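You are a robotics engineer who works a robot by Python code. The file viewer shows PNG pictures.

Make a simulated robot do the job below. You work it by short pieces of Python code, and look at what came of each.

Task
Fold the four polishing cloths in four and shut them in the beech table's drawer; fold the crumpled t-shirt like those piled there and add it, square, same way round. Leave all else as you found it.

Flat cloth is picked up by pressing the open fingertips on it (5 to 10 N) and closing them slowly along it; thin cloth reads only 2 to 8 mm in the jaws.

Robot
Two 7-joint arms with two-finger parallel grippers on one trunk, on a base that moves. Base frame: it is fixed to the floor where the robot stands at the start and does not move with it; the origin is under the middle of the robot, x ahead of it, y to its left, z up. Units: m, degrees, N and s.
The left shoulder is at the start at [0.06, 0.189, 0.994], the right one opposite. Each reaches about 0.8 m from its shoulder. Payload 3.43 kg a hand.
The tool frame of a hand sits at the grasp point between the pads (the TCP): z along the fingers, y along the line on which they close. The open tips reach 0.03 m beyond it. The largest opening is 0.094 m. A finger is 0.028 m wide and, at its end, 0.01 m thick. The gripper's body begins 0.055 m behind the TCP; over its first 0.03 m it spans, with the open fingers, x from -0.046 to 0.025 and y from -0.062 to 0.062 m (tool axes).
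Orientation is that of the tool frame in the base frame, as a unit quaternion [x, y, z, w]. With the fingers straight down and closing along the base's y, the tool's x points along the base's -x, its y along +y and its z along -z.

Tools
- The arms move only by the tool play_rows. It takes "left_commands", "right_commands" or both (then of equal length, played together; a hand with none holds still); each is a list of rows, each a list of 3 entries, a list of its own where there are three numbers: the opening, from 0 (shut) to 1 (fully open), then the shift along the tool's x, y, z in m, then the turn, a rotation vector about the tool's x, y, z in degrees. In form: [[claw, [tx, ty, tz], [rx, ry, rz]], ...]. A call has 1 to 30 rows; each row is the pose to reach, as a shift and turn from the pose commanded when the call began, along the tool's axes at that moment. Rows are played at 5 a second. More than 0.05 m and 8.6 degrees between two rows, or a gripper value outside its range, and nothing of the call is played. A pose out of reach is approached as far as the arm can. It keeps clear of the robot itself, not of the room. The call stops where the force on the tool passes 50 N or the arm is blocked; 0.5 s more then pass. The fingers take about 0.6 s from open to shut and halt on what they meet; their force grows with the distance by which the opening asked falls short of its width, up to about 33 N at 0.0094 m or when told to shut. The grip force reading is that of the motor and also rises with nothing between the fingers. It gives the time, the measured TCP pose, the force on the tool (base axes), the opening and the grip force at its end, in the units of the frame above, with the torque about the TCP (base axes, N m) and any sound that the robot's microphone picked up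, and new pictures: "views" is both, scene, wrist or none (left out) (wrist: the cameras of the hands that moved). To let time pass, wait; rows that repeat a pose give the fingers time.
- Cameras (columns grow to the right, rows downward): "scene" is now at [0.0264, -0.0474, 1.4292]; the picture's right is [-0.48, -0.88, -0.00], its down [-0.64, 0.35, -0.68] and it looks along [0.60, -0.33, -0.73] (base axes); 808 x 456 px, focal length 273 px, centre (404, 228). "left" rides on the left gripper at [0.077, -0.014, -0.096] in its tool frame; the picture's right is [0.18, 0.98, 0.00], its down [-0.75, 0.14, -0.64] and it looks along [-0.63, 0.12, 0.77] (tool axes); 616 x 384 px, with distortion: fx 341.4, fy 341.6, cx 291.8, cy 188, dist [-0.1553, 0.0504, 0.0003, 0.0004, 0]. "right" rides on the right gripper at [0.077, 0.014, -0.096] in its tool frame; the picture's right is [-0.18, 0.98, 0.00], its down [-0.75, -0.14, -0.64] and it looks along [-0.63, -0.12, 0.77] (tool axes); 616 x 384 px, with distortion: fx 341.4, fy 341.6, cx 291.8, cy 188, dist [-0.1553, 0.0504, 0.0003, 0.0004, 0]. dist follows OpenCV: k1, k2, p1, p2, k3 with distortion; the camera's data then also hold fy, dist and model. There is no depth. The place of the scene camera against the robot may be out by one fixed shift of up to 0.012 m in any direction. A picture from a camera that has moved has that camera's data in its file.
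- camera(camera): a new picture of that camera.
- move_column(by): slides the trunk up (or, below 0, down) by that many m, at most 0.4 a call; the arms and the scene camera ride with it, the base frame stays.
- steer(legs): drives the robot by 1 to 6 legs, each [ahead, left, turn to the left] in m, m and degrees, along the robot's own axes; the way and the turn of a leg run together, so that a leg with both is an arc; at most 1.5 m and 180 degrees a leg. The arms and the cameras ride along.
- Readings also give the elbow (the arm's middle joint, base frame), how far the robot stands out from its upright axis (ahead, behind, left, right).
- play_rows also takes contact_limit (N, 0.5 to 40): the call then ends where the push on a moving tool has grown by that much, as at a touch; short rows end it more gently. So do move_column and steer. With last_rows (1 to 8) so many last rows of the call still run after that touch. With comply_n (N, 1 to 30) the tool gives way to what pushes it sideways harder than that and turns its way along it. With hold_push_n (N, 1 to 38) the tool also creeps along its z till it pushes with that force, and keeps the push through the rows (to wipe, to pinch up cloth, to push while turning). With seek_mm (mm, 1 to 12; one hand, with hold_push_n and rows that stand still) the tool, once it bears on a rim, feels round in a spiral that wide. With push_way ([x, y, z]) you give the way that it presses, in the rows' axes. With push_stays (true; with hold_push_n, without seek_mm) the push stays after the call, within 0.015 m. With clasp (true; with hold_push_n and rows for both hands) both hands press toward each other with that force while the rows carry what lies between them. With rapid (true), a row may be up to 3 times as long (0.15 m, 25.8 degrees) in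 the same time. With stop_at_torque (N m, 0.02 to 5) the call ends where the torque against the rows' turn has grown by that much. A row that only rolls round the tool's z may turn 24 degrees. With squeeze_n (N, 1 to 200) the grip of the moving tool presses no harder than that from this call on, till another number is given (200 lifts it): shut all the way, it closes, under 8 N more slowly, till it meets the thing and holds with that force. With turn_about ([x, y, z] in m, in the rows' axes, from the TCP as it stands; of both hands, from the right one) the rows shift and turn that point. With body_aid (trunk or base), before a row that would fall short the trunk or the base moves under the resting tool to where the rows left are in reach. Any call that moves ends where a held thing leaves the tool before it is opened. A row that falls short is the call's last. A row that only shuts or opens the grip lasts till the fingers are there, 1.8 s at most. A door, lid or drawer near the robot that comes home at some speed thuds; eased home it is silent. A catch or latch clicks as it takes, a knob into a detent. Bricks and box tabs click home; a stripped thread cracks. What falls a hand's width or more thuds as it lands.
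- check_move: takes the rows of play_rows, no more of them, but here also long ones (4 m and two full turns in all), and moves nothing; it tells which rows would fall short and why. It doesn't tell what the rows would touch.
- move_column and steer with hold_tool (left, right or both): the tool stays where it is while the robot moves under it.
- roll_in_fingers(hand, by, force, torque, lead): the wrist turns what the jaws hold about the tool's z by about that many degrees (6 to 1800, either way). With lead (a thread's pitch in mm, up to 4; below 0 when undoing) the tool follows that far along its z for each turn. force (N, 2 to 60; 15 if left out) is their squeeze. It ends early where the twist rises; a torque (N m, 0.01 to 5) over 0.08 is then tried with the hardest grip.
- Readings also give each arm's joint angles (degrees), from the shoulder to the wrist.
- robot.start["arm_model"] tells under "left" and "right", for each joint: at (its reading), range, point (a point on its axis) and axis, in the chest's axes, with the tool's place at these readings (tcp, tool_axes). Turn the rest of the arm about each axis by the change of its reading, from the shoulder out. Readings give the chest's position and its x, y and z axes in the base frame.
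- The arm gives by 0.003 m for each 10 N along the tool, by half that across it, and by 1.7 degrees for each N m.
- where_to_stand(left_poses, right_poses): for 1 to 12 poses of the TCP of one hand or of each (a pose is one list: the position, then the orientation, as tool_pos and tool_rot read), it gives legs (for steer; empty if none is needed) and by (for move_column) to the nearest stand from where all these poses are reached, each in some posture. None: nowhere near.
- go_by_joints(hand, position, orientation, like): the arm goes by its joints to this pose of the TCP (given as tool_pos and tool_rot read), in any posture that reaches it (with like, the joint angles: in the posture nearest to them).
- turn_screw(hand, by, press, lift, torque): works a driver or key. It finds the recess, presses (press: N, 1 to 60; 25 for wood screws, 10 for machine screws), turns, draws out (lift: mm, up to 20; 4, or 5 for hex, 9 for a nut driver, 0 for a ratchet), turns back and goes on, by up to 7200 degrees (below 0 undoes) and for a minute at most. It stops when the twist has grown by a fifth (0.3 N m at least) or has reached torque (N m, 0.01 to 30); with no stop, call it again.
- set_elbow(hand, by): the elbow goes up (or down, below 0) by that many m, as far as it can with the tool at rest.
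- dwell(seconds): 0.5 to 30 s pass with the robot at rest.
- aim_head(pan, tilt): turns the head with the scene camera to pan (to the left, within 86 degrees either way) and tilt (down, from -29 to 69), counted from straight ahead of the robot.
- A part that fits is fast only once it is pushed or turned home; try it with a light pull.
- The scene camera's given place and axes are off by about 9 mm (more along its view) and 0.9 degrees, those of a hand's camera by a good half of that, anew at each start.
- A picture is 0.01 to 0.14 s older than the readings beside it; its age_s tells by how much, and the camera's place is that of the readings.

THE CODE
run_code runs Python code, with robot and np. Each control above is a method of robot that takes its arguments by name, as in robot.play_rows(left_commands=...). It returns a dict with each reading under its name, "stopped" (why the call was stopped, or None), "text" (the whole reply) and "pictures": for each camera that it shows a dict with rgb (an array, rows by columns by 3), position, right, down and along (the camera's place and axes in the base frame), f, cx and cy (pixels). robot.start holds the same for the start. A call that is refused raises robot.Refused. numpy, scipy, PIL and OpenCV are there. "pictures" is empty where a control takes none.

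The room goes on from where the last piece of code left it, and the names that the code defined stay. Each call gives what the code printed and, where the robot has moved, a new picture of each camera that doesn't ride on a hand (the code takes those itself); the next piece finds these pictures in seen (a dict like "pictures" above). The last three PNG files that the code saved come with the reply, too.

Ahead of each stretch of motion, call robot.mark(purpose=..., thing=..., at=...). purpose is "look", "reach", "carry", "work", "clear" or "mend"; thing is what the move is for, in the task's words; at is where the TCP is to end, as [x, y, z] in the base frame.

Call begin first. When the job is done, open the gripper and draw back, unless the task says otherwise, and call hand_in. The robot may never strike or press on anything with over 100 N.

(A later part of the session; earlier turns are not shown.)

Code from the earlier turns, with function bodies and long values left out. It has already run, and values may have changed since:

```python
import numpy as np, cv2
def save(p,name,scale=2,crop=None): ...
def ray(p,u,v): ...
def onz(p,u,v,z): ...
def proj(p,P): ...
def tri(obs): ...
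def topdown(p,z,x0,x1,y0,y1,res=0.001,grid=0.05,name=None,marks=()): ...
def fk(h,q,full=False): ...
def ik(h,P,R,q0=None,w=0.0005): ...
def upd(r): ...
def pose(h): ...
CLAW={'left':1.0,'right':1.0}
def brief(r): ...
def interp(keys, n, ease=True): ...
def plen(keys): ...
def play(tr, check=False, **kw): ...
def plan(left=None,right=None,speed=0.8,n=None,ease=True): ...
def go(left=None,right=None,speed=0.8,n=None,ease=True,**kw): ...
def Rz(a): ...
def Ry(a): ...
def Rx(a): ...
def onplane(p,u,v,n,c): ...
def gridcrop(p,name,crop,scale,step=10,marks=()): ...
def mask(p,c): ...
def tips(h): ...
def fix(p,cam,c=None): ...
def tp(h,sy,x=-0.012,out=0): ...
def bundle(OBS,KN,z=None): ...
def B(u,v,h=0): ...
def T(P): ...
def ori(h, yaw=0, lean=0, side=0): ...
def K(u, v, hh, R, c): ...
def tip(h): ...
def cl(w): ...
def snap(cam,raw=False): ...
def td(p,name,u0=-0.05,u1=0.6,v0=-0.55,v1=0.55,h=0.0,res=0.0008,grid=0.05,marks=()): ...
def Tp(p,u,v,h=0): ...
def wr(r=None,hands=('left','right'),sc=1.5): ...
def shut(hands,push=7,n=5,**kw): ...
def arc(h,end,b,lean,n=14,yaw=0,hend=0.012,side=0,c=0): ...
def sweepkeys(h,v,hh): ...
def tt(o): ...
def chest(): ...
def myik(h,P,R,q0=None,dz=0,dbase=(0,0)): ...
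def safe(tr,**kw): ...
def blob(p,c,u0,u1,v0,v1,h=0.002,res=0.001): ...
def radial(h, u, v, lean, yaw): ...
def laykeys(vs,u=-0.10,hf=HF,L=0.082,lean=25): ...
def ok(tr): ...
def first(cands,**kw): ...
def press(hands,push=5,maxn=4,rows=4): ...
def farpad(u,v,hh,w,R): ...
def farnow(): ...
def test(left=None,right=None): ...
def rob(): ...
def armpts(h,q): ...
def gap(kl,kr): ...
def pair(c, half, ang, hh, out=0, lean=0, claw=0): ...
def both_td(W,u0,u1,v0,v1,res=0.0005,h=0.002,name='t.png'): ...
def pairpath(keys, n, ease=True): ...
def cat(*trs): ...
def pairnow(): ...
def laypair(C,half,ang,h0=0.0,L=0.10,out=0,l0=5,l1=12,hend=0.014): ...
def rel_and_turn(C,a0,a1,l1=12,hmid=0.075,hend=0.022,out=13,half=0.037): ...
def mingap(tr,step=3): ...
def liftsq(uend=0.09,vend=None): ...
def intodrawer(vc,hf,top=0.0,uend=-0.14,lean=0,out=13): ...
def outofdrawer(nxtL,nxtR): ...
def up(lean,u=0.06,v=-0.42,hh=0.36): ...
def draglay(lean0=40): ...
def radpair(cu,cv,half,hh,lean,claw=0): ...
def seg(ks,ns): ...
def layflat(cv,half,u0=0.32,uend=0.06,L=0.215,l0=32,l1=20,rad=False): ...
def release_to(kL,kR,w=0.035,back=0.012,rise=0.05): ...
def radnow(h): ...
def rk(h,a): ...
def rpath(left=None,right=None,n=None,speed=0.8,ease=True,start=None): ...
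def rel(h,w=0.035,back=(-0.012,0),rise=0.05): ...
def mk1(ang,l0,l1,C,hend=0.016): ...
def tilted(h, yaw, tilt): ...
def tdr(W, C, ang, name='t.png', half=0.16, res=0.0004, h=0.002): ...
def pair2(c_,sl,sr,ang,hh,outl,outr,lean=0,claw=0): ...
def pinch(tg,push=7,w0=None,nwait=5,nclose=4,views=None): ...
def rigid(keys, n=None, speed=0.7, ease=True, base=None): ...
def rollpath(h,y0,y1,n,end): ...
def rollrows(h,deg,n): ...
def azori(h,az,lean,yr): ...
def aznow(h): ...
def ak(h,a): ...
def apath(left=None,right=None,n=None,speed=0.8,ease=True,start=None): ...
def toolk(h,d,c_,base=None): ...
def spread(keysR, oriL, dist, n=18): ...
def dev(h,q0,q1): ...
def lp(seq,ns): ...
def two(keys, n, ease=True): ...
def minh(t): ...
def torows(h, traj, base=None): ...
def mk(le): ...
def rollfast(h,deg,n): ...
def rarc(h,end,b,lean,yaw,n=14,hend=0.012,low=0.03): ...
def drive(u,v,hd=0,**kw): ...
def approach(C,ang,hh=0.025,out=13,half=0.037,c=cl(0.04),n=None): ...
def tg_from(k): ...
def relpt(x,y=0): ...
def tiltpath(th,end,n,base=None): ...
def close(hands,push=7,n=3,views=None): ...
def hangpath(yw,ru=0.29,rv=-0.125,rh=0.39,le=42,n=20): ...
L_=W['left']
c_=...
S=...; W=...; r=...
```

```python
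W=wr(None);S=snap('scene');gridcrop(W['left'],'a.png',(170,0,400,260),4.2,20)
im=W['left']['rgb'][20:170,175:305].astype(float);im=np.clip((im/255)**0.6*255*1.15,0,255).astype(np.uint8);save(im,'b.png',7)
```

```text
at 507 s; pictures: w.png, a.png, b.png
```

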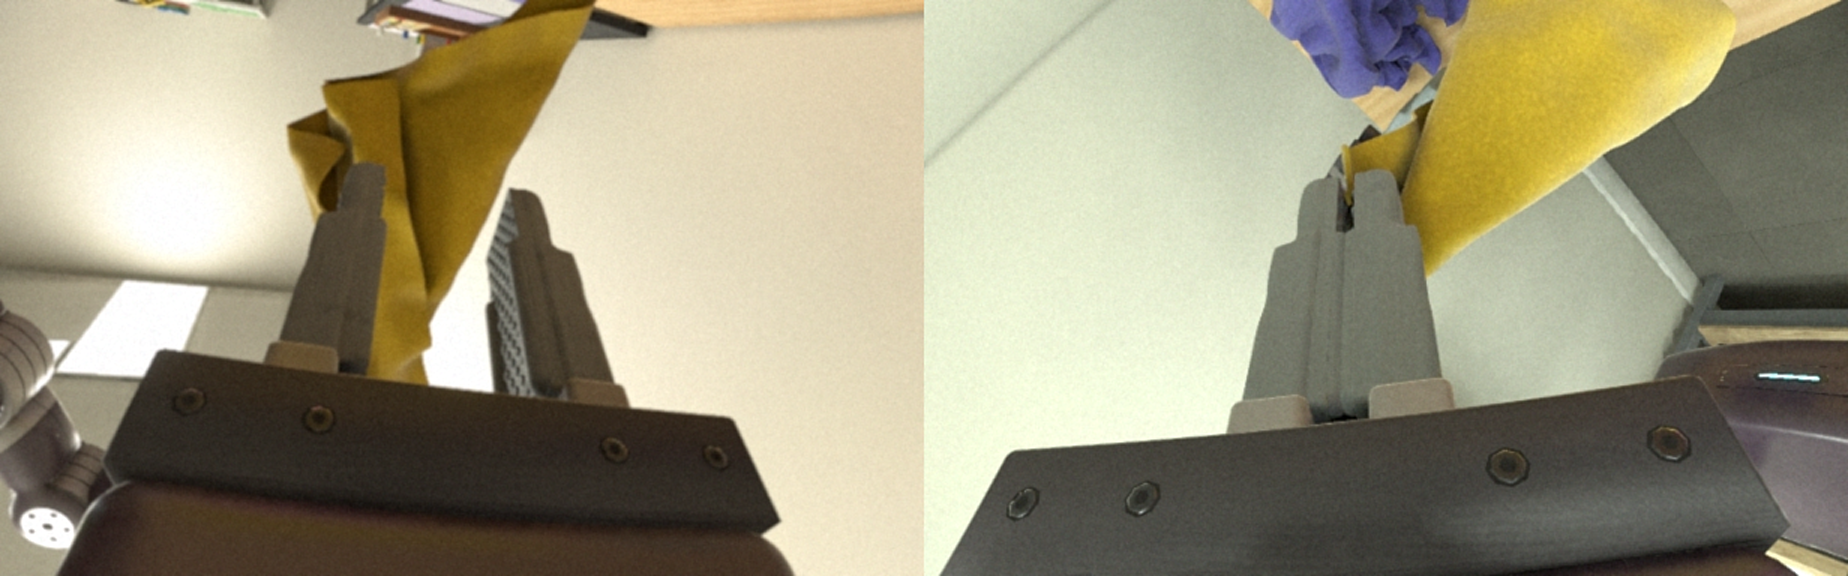

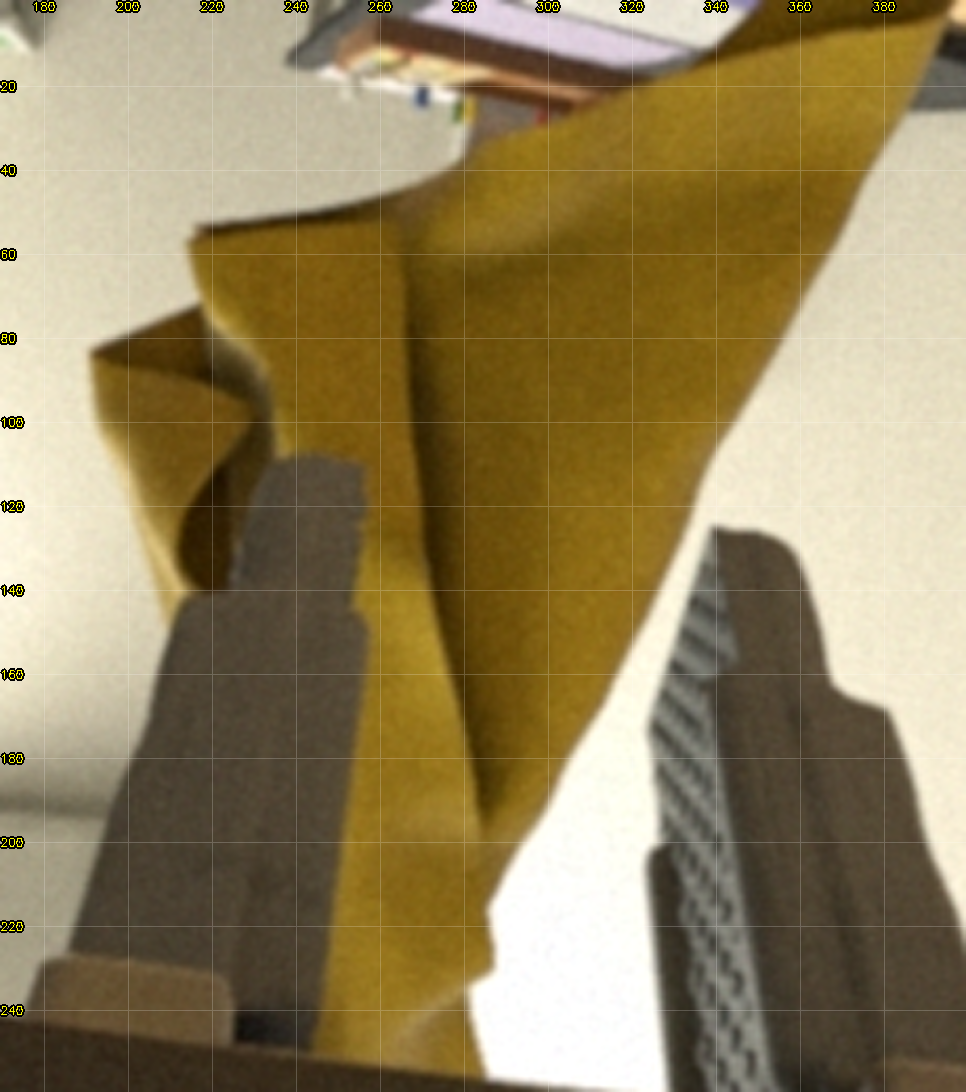

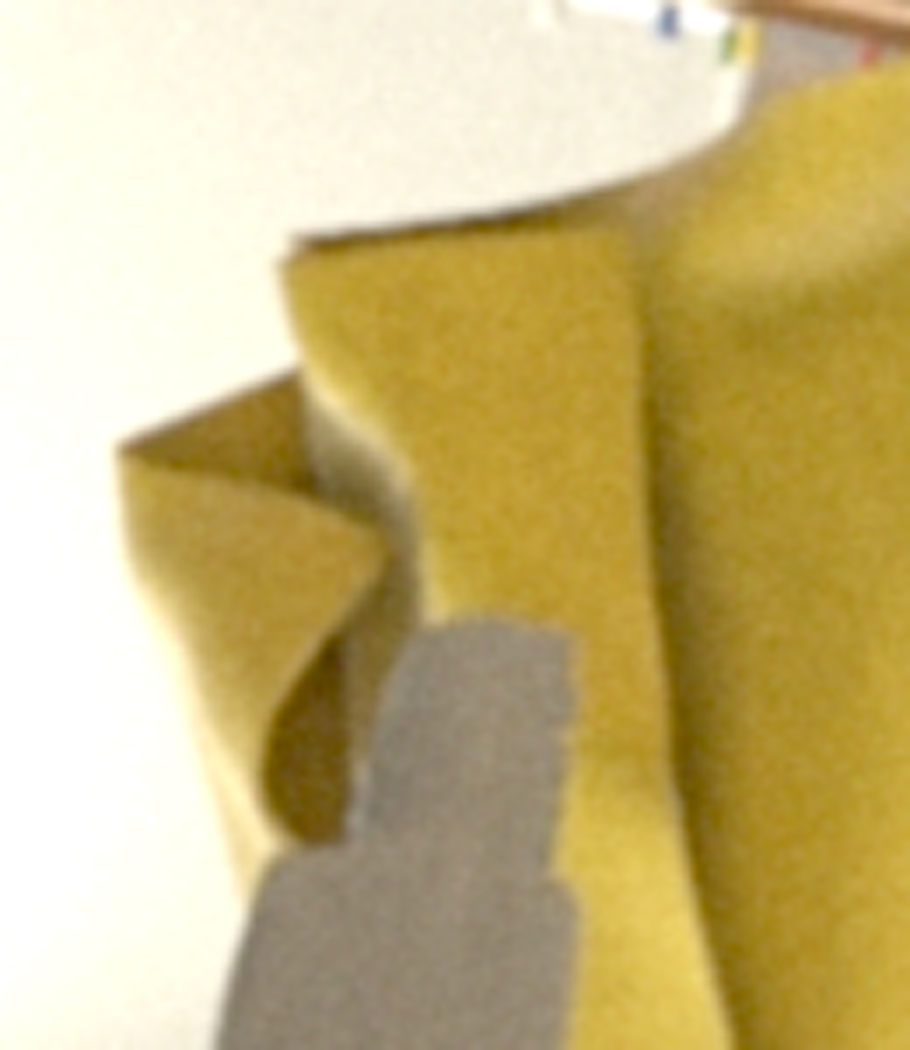

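```python
L_=W['left'];Pl,Rl_=pose('left')
for nm,obs in (('A corner',[(L_,230,96),(S,383,204)]),('A fold',[(L_,192,83),(S,398,216)]),('A edge kink',[(L_,212,135),(S,383.5,196)]),('B fold',[(L_,215,54),(S,389,216)]),('B corner',[(L_,265,51),(S,380,189)])):
    X,e=tri(obs);print(nm,T(X),e,'d',round(np.linalg.norm(T(X)-tip('right')),3),'tool',Rl_.T@(X-Pl))
for px in((230,96),(215,54),(265,51)):
  print(px)
  for d in (0.2,0.22,0.24,0.26):
    o,dd=ray(L_,*px);X=o+dd*d;print('  ',d,T(X),proj(S,X))
```

```text
A corner [ 0.13   -0.0388  0.2378] [array([-0.4, -0.4]), array([-0. , -0.1])] d 0.163 tool [-0.0233 -0.0342  0.1062]
A fold [ 0.1007 -0.0762  0.2346] [array([-5.1, -4.4]), array([-0.1, -1.9])] d 0.174 tool [-0.0301 -0.0696  0.1373]
A edge kink [ 0.1251 -0.0431  0.2691] [array([4.5, 4.6]), array([0.4, 1.8])] d 0.136 tool [-0.0541 -0.0399  0.0995]
B fold [ 0.115  -0.0528  0.2116] [array([-4.3, -3.9]), array([-0.1, -1.4])] d 0.19 tool [-0.002  -0.0513  0.125 ]
B corner [ 0.1643 -0.0322  0.2204] [array([22.5, 26.9]), array([1.2, 8.3])] d 0.175 tool [-0.0068  0.0008  0.1111]
(230, 96)
   0.2 [ 0.1278 -0.0102  0.2341] [371.6978 205.5613]
   0.22 [ 0.1295 -0.03    0.2368] [379.4674 204.3051]
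   0.24 [ 0.1312 -0.0497  0.2394] [387.2646 203.0443]
   0.26 [ 0.1329 -0.0695  0.2421] [395.0895 201.7792]
(215, 54)
   0.2 [ 0.1168 -0.0126  0.2126] [373.2463 213.9228]
   0.22 [ 0.1175 -0.0326  0.2132] [381.0159 213.527 ]
   0.24 [ 0.1181 -0.0526  0.2137] [388.7843 213.1313]
   0.26 [ 0.1187 -0.0725  0.2142] [396.5516 212.7356]
(265, 51)
   0.2 [ 0.1436 -0.01    0.2066] [372.9387 206.8305]
   0.22 [ 0.1469 -0.0298  0.2065] [380.4533 205.7581]
   0.24 [ 0.1502 -0.0495  0.2064] [387.9274 204.6914]
   0.26 [ 0.1534 -0.0692  0.2064] [395.3612 203.6306]
at 507 s; pictures: none, as the robot has not moved
```

```python
c_=[apath(left=[[0.126+0.05*np.cos(np.radians(az+180)),-0.042+0.05*np.sin(np.radians(az+180)),0.268,az,78,90,cl(0.026)]],speed=0.7) for az in(-115,-110,-104,-98)]
r=first(c_,views='both')
if r:
    W=wr(r);S=fix(r['pictures']['scene'],'scene');gridcrop(S,'s.png',(335,150,425,230),10,10)
    im=W['left']['rgb'][0:250,190:400].astype(float);q=dict(W['left']);q['rgb']=np.clip((W['left']['rgb']/255)**0.6*255*1.1,0,255).astype(np.uint8);gridcrop(q,'a.png',(190,0,420,260),4,20)
```

```text
variant 0
t=508.7 stop=None 
 left p=[ 0.8103 -0.0155  1.0763] F=[0.1, -0.6, 0.5] w=0.0244 g=0.0 q=[12.7, 53.0, 12.2, 74.5, -126.5, -102.8, 32.0]
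 right p=[ 0.8138 -0.1411  1.2122] F=[-0.3, 0.7, 0.3] w=0.0026 g=32.7 q=[-6.0, 22.1, -12.6, 112.1, 55.1, 52.6, -165.1] 
 base [0.3479, -0.0807, -5.7] chest [0.3479, -0.0813, 1.1722] out [0.6, 0.26, 0.35, 0.27] left joints allow a turn about the tool's z of: [210.0, -140.0]
tips [0.1469 0.003  0.2681] [ 0.1802 -0.075   0.389 ]
at 509 s; pictures: scene, w.png, s.png, a.png
```

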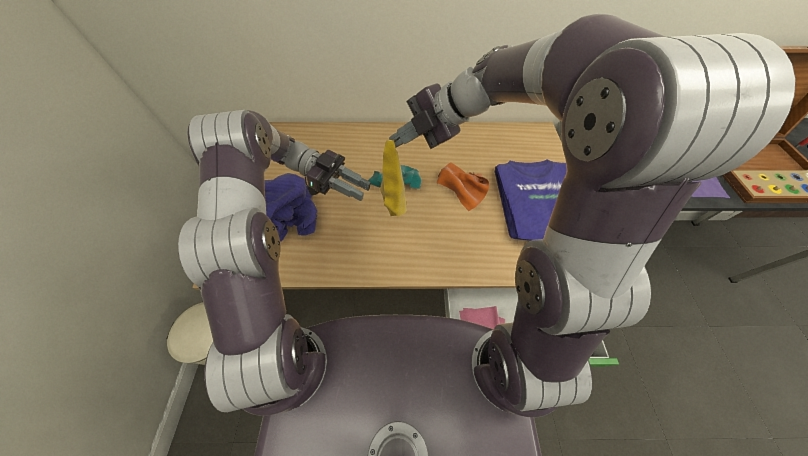

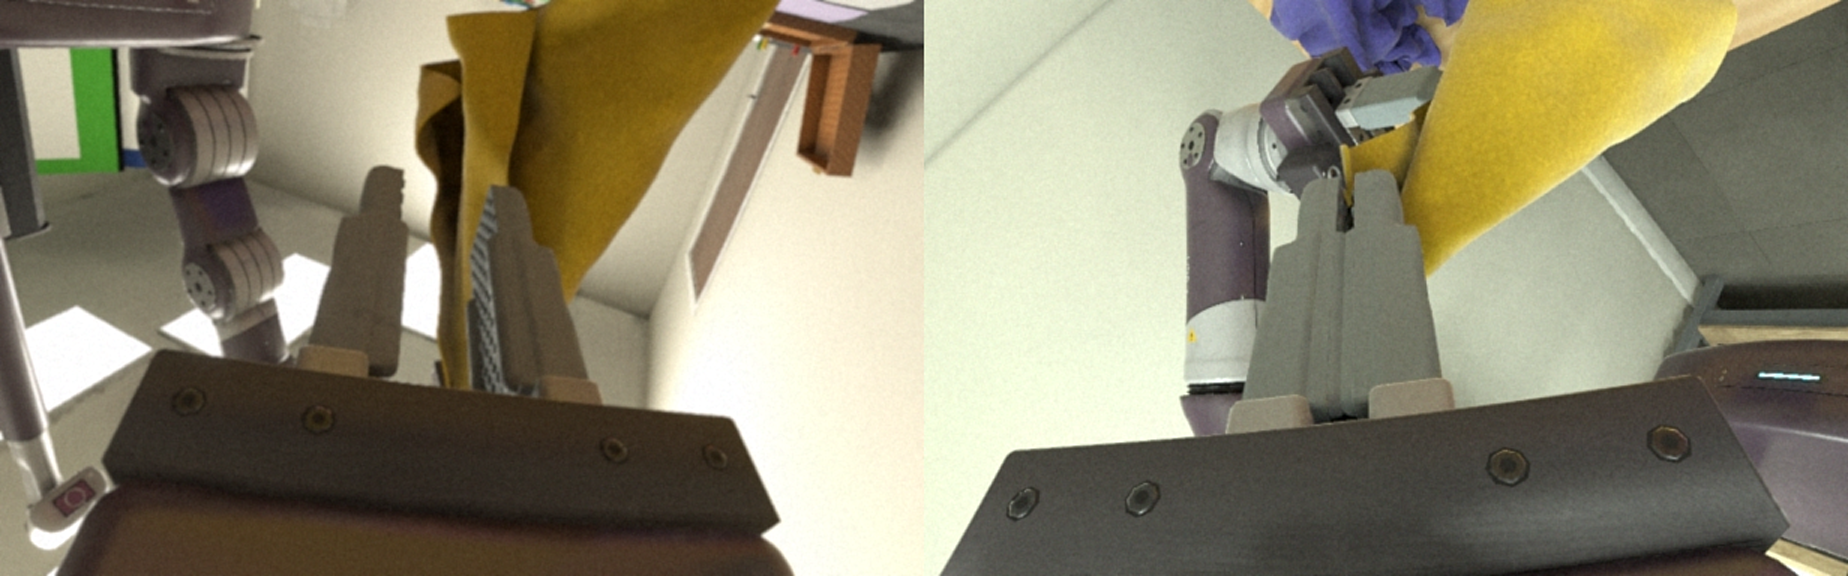

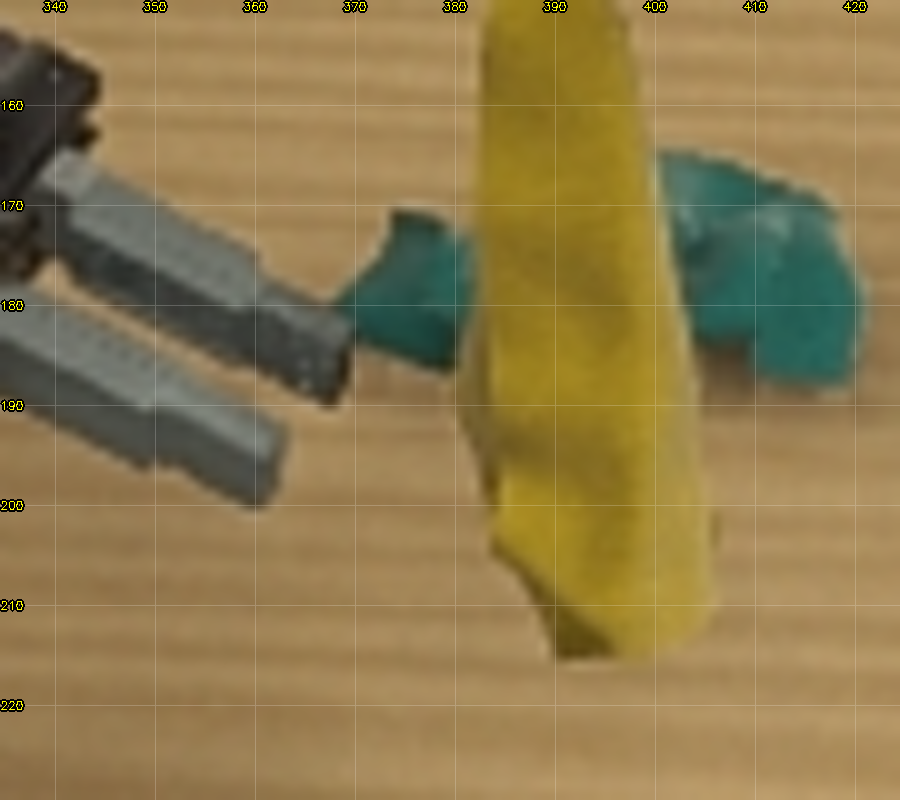

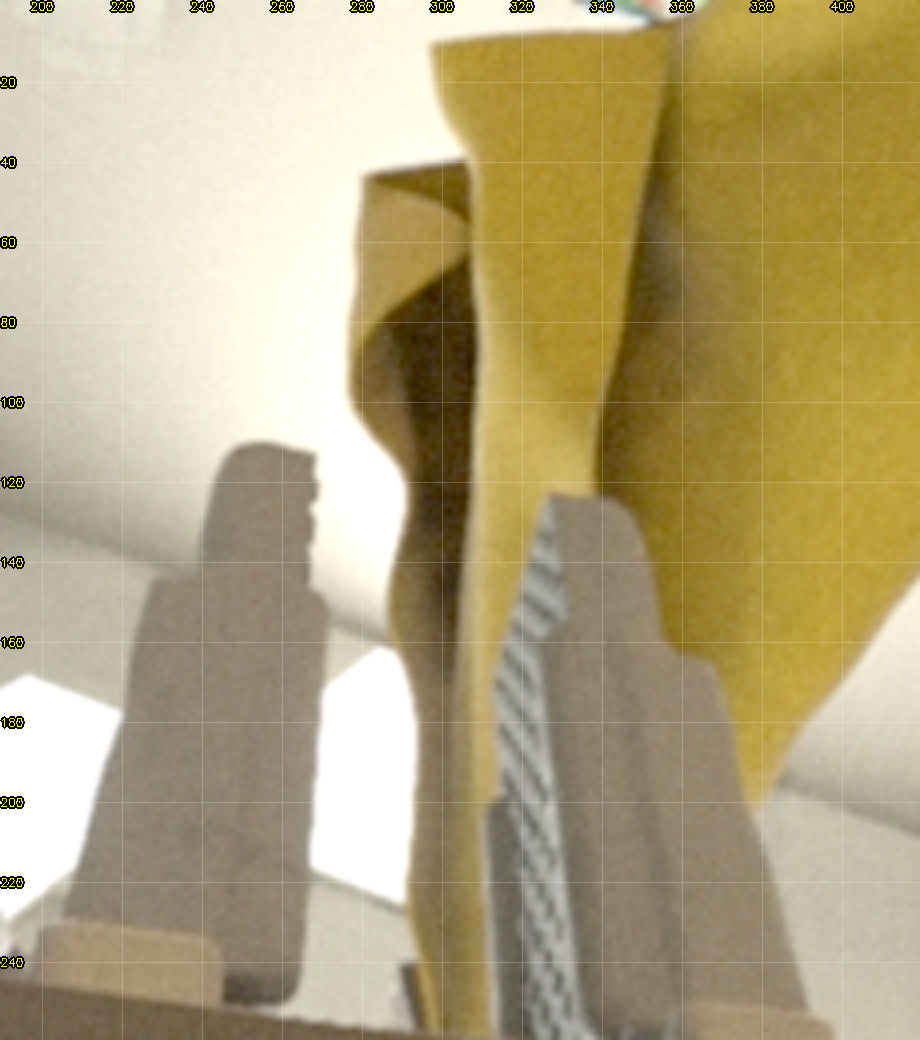

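```python
L0=L_;L1=W['left'];Pl,Rl_=pose('left')
for nm,a,b in (('A foldend',(192,83),(281,43.5)),('A corner',(230,96),(307,58)),('A kink',(212,133),(278,95)),('B foldend',(215,55),(298,10)),('B notch',(233,88),(309,42)),('B corner',(265,51),(358,6))):
    X,e=tri([(L0,*a),(L1,*b)]);print(nm,T(X),e,'scene',proj(S,X),'tool',Rl_.T@(X-Pl))
```

```text
A foldend [ 0.1047 -0.0715  0.2375] [array([-0.2,  1.1]), array([ 0.3, -1.2])] scene [395.9118 212.1423] tool [ 0.0124 -0.0069  0.1198]
A corner [ 0.1311 -0.0494  0.2401] [array([-0.2,  1. ]), array([ 0.4, -1.2])] scene [387.0675 202.9774] tool [0.0163 0.0077 0.0887]
A kink [ 0.1215 -0.0401  0.2636] [array([ 0.1, -0.7]), array([-0.2,  0.9])] scene [382.671  200.4367] tool [-0.0058 -0.0049  0.0796]
B foldend [ 0.1181 -0.0563  0.2157] [array([-0.4,  1.9]), array([ 0.6, -2.3])] scene [390.169  212.7217] tool [ 0.0378 -0.0012  0.1053]
B notch [ 0.1321 -0.0443  0.2325] [array([ 0.2, -1. ]), array([-0.4,  1.3])] scene [385.2434 204.4793] tool [0.0247 0.0064 0.0854]
B corner [ 0.1511 -0.0561  0.2077] [array([-0.6,  1.9]), array([ 0.9, -2.4])] scene [390.3579 204.1635] tool [0.0485 0.0286 0.0931]
at 509 s; pictures: none, as the robot has not moved
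```

```python
base=pose('left');c=CLAW['left']
r=first([plan(left=[toolk('left',[-0.007,-0.009,0.035],c),toolk('left',[-0.007,-0.009,0.072],c)],n=8)],views='both')
if r:
    W=wr(r);S=fix(r['pictures']['scene'],'scene');gridcrop(S,'s.png',(345,150,435,230),10,10)
    q=dict(W['left']);q['rgb']=np.clip((W['left']['rgb']/255)**0.6*255*1.1,0,255).astype(np.uint8);gridcrop(q,'a.png',(190,0,420,260),4,20)
```

```text
variant 0
t=510.8 stop=None 
 left p=[ 0.7669 -0.0734  1.0682] F=[0.1, -0.5, 0.3] w=0.0244 g=0.0 q=[6.0, 45.3, 17.8, 85.7, -121.7, -94.3, 26.6]
 right p=[ 0.8141 -0.141   1.2122] F=[-0.2, 0.7, 0.3] w=0.0026 g=32.8 q=[-6.0, 22.2, -12.6, 112.0, 55.1, 52.6, -165.1] 
 base [0.3479, -0.0807, -5.7] chest [0.3479, -0.0816, 1.1722] out [0.56, 0.26, 0.28, 0.27] left joints allow a turn about the tool's z of: [200.0, -140.0]
tips [ 0.1088 -0.0585  0.26  ] [ 0.1805 -0.0749  0.389 ]
at 511 s; pictures: scene, w.png, s.png, a.png
```

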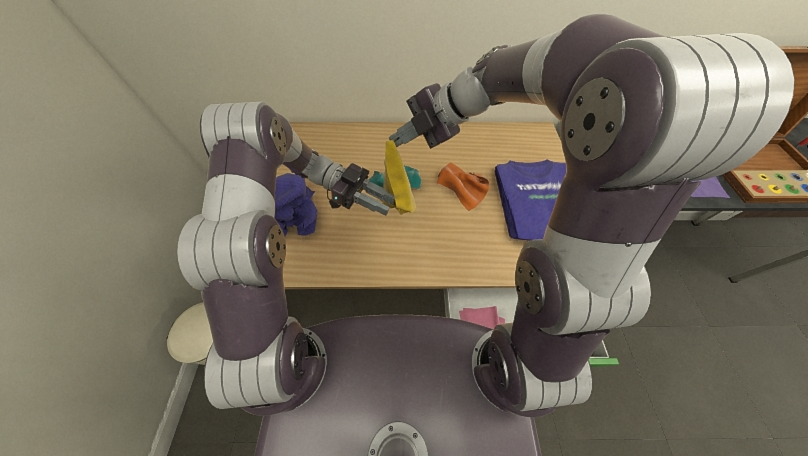

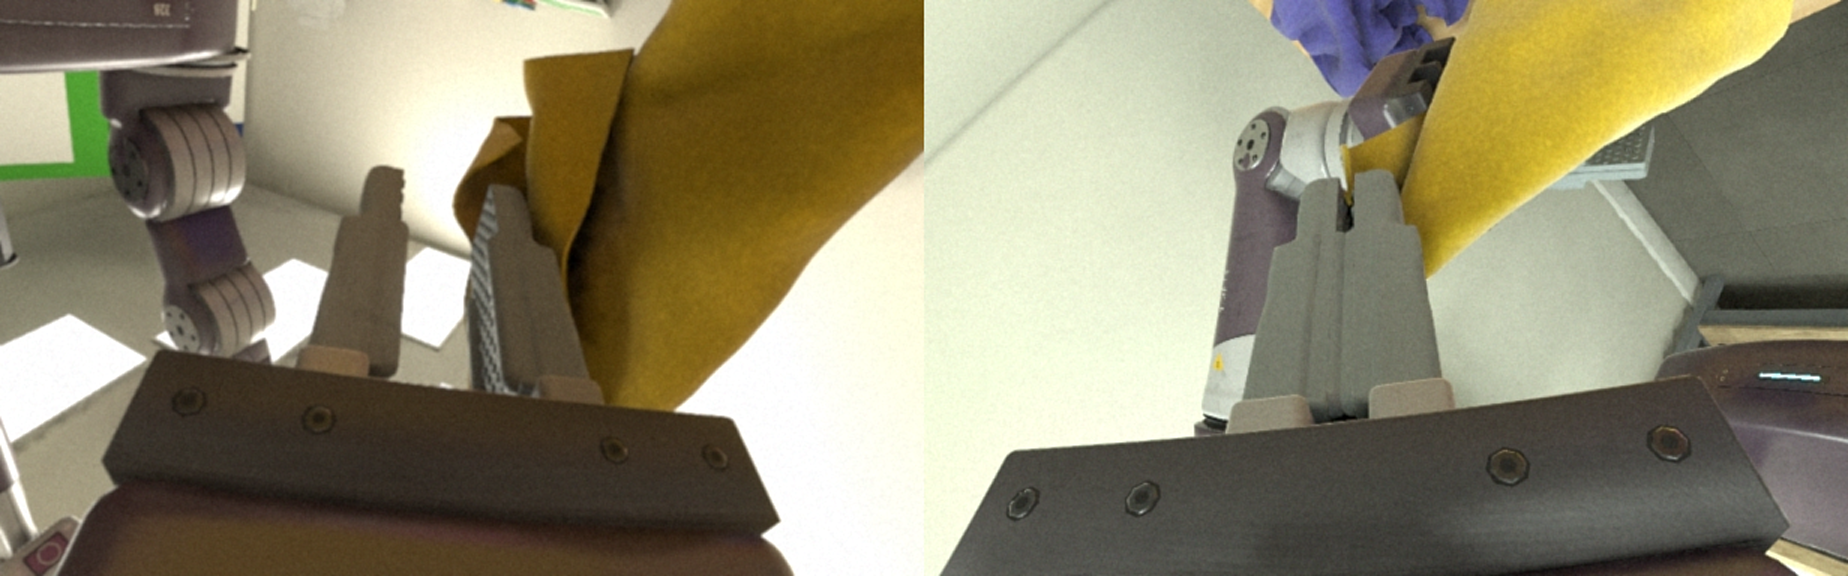

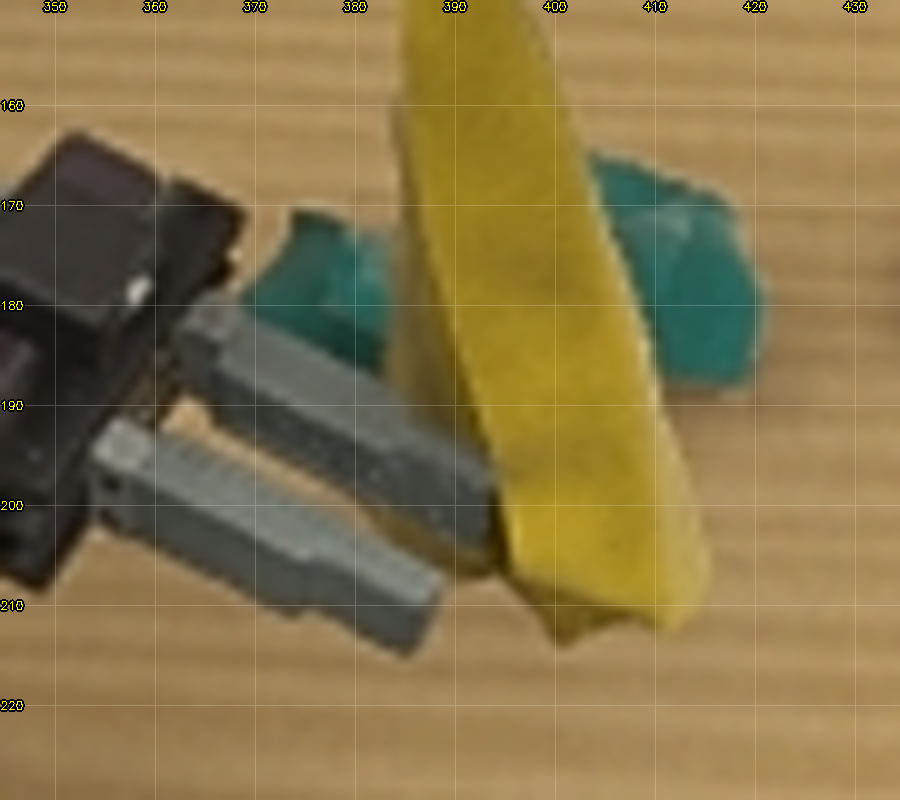

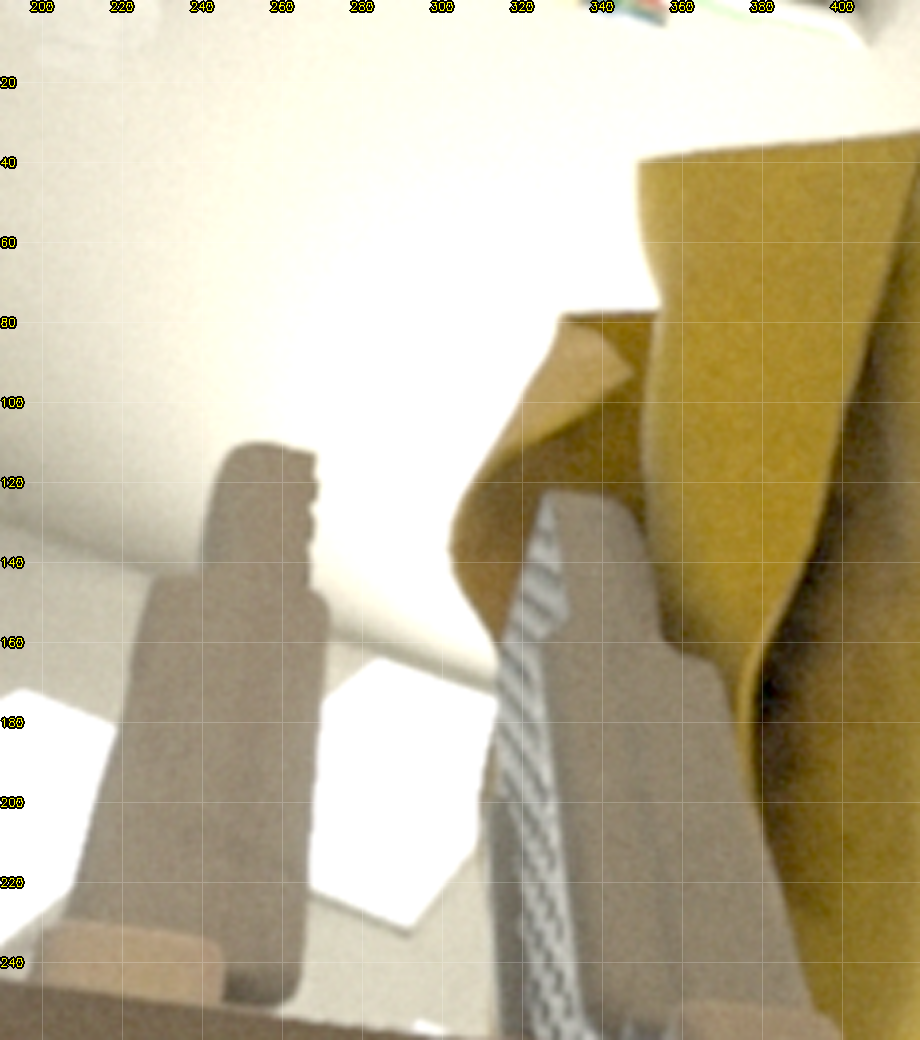

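```python
r=first([seg({'left':[(*pose('left'),c),toolk('left',[0.001,0.001,-0.029],c),toolk('left',[0.004,0.006,-0.029],c),toolk('left',[0.004,0.006,0.0],c)]},[4,2,5])],views='both')
if r:
    W=wr(r);S=fix(r['pictures']['scene'],'scene');gridcrop(S,'s.png',(345,150,435,230),10,10)
    q=dict(W['left']);q['rgb']=np.clip((W['left']['rgb']/255)**0.6*255*1.1,0,255).astype(np.uint8);gridcrop(q,'a.png',(190,0,420,260),4,20)
```

```text
variant 0
t=513.9 stop=None 
 left p=[ 0.7724 -0.076   1.0645] F=[0.1, -0.7, 0.1] w=0.0244 g=0.0 q=[5.6, 46.7, 17.5, 84.1, -121.3, -94.5, 27.2]
 right p=[ 0.8141 -0.1411  1.2122] F=[-0.1, 0.8, 0.3] w=0.0026 g=33.0 q=[-6.0, 22.2, -12.6, 112.0, 55.1, 52.6, -165.1] 
 base [0.3479, -0.0807, -5.7] chest [0.3479, -0.0816, 1.1722] out [0.56, 0.26, 0.28, 0.27] left joints allow a turn about the tool's z of: [200.0, -140.0]
tips [ 0.1145 -0.0606  0.2563] [ 0.1805 -0.075   0.389 ]
at 514 s; pictures: scene, w.png, s.png, a.png
```

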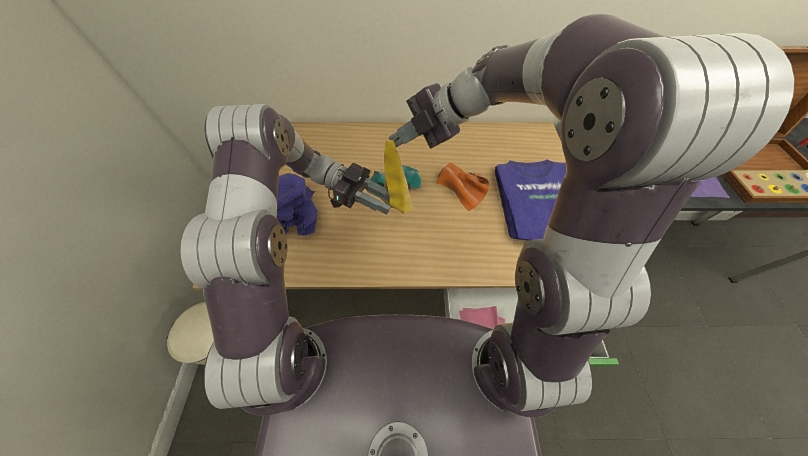

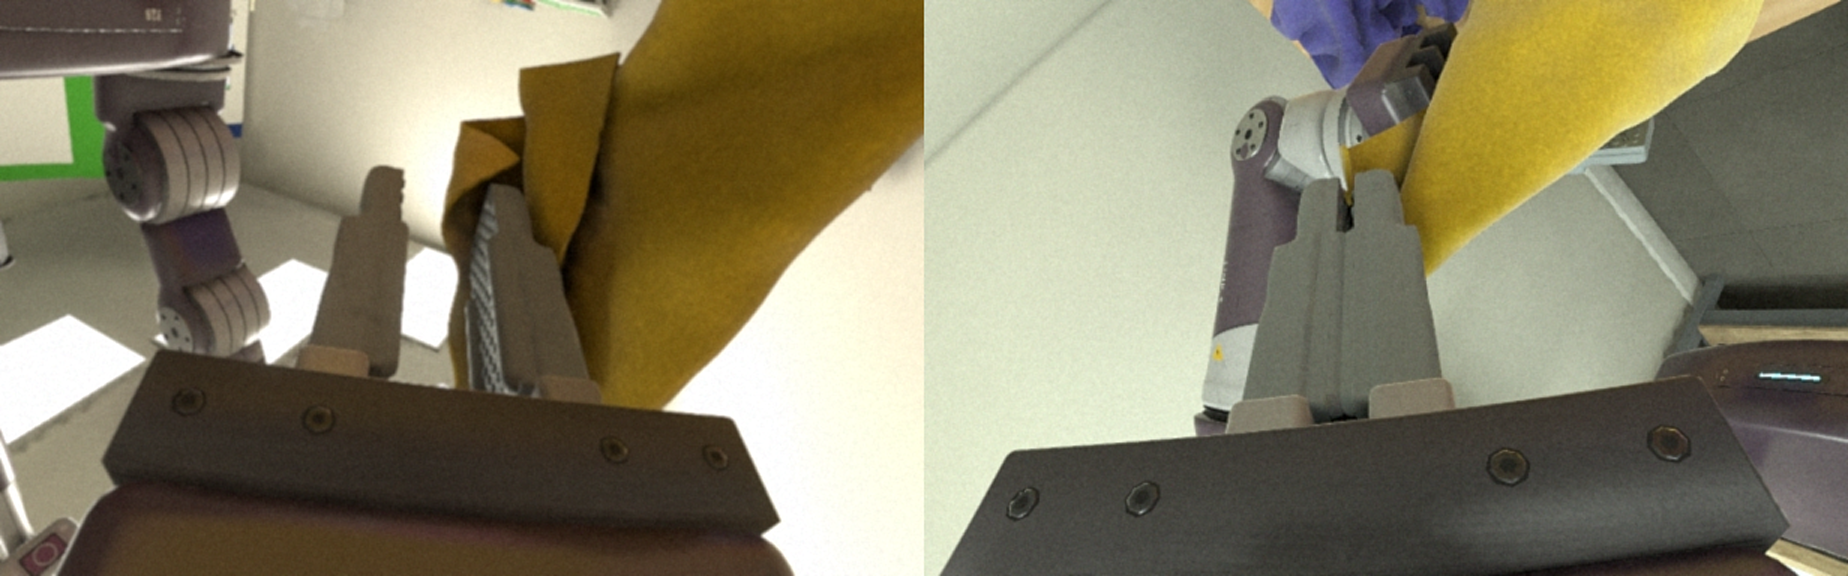

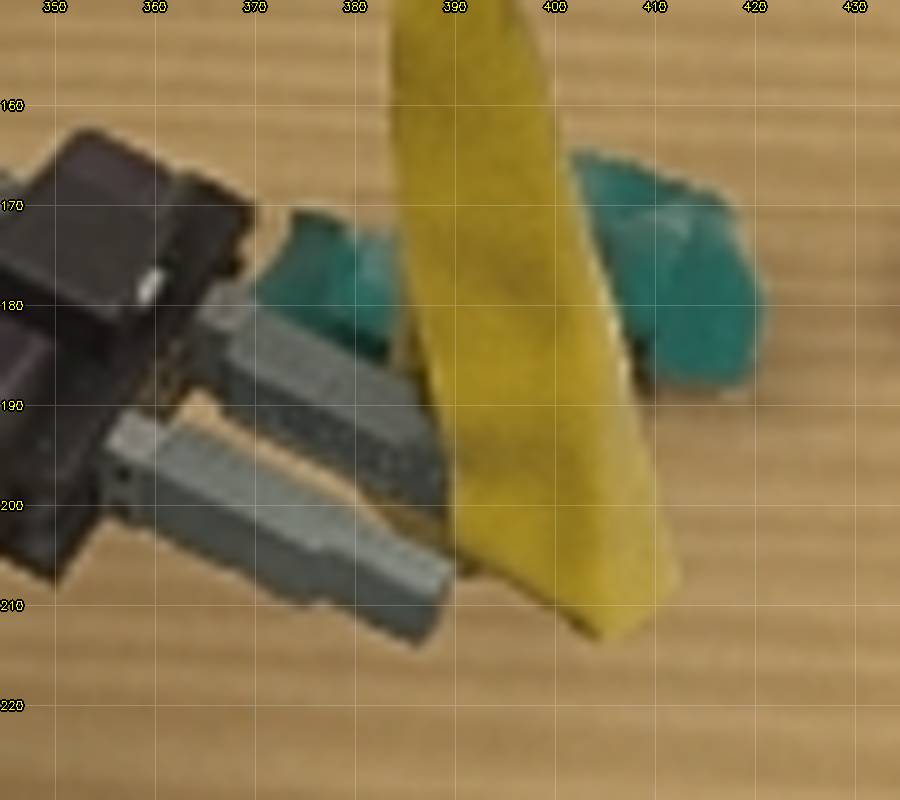

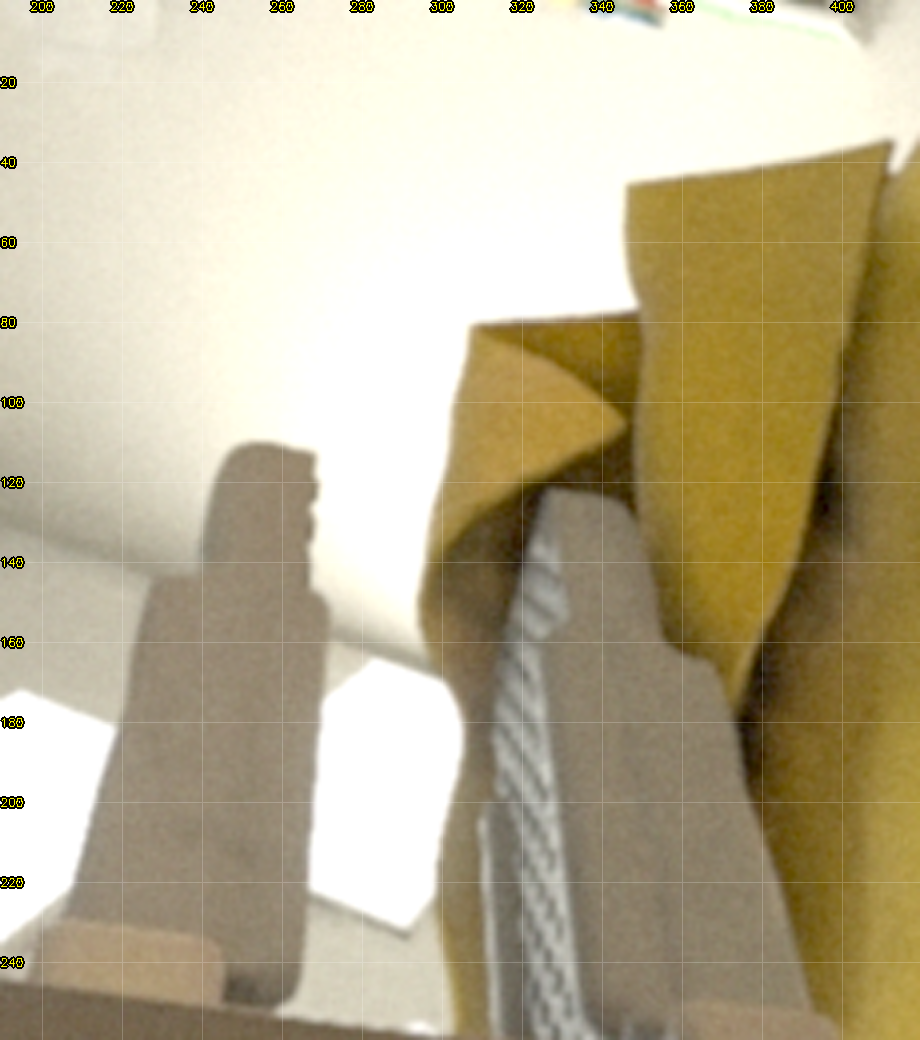

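```python
r=first([plan(left=[toolk('left',[-0.002,-0.001,0.027],c)],n=3)],views='both')
if r:
    W=wr(r);S=fix(r['pictures']['scene'],'scene');gridcrop(S,'s.png',(355,150,445,230),10,10)
    q=dict(W['left']);q['rgb']=np.clip((W['left']['rgb']/255)**0.6*255*1.1,0,255).astype(np.uint8);gridcrop(q,'a.png',(190,0,420,260),4,20)
```

```text
variant 0
t=515.4 stop=None 
 left p=[ 0.7587 -0.0985  1.0604] F=[0.0, -0.2, 0.4] w=0.0244 g=0.1 q=[2.6, 45.1, 19.0, 86.7, -118.9, -91.9, 25.7]
 right p=[ 0.8141 -0.1412  1.2122] F=[-0.1, 0.8, 0.3] w=0.0026 g=32.4 q=[-6.0, 22.2, -12.6, 112.0, 55.1, 52.6, -165.1] 
 base [0.3479, -0.0807, -5.7] chest [0.3478, -0.0818, 1.1723] out [0.55, 0.26, 0.27, 0.27] left joints allow a turn about the tool's z of: [200.0, -140.0]
tips [ 0.1028 -0.0842  0.2522] [ 0.1805 -0.0751  0.389 ]
at 516 s; pictures: scene, w.png, s.png, a.png
```

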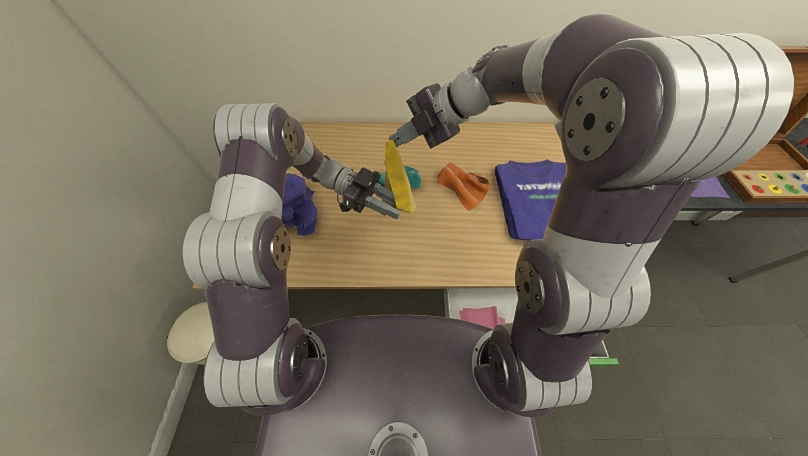

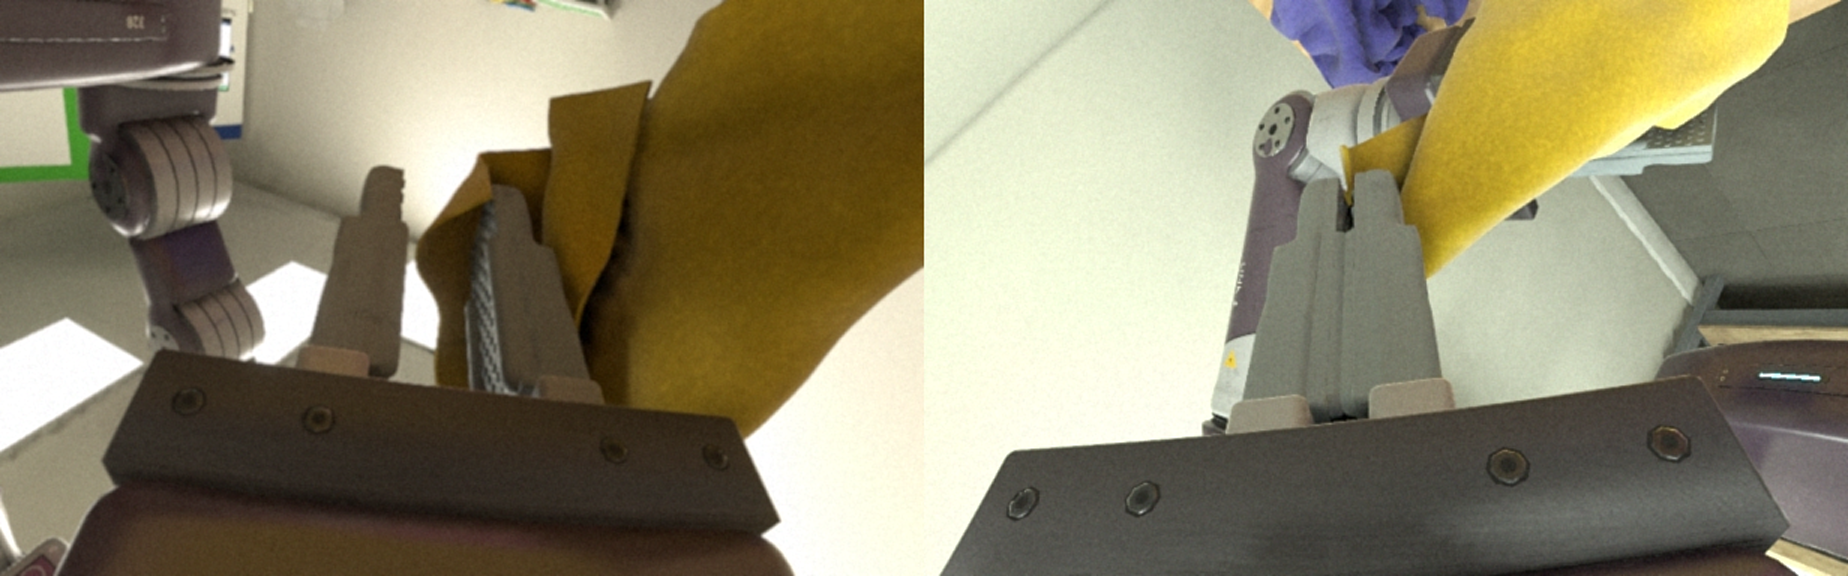

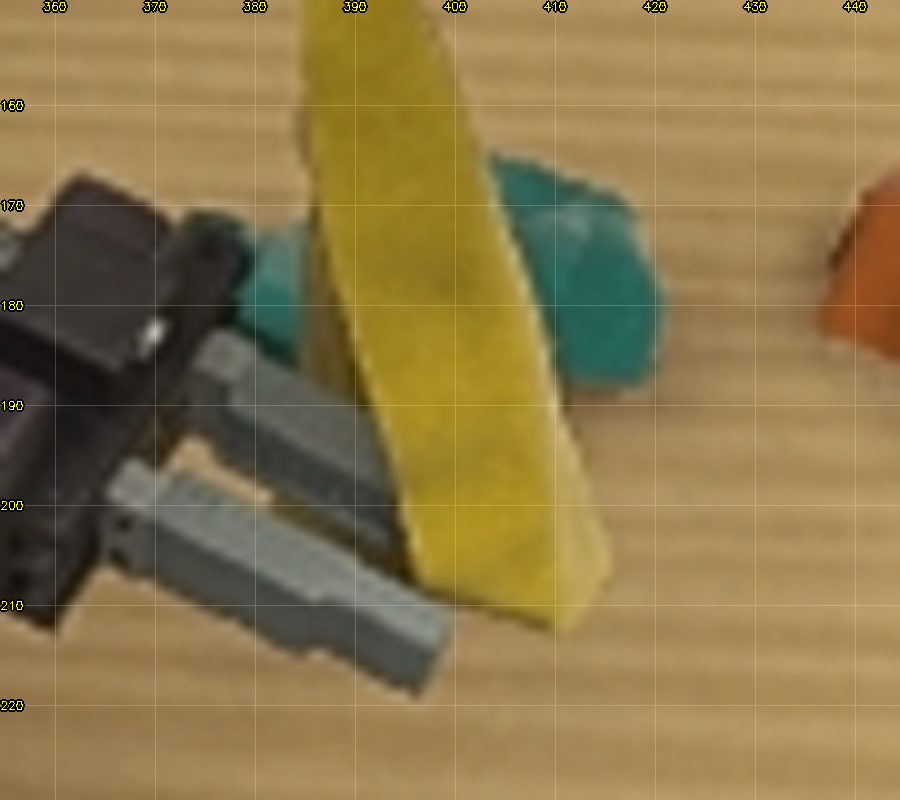

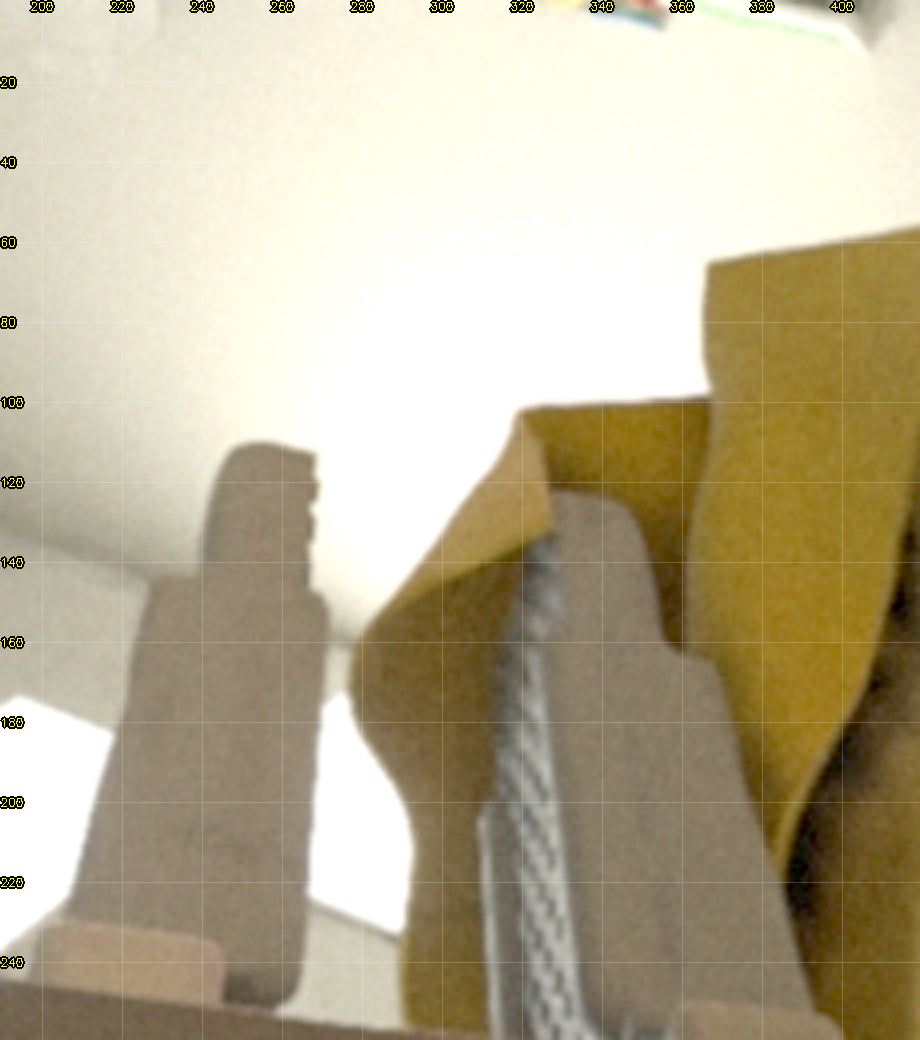

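```python
k=toolk('left',[0.0,0.002,0.013],c)
tr={'left':[k,(k[0],k[1],cl(0.012)),(k[0],k[1],0),(k[0],k[1],0)]}
r=play(tr,views='both');brief(r)
W=wr(r);S=fix(r['pictures']['scene'],'scene');gridcrop(S,'s.png',(355,150,445,230),10,10)
```

```text
t=521.4 stop=None 
 left p=[ 0.7534 -0.1106  1.0586] F=[-0.1, -0.5, 0.3] w=0.0020 g=5.6 q=[1.0, 44.5, 19.6, 87.7, -117.4, -90.6, 24.9]
 right p=[ 0.8141 -0.1412  1.2122] F=[-0.3, 0.7, 0.3] w=0.0026 g=32.4 q=[-6.0, 22.2, -12.6, 112.0, 55.1, 52.6, -165.1] 
 base [0.3479, -0.0807, -5.7] chest [0.3477, -0.0817, 1.1723] out [0.55, 0.26, 0.27, 0.27] left joints allow a turn about the tool's z of: [200.0, -140.0]
at 521 s; pictures: scene, w.png, s.png
```

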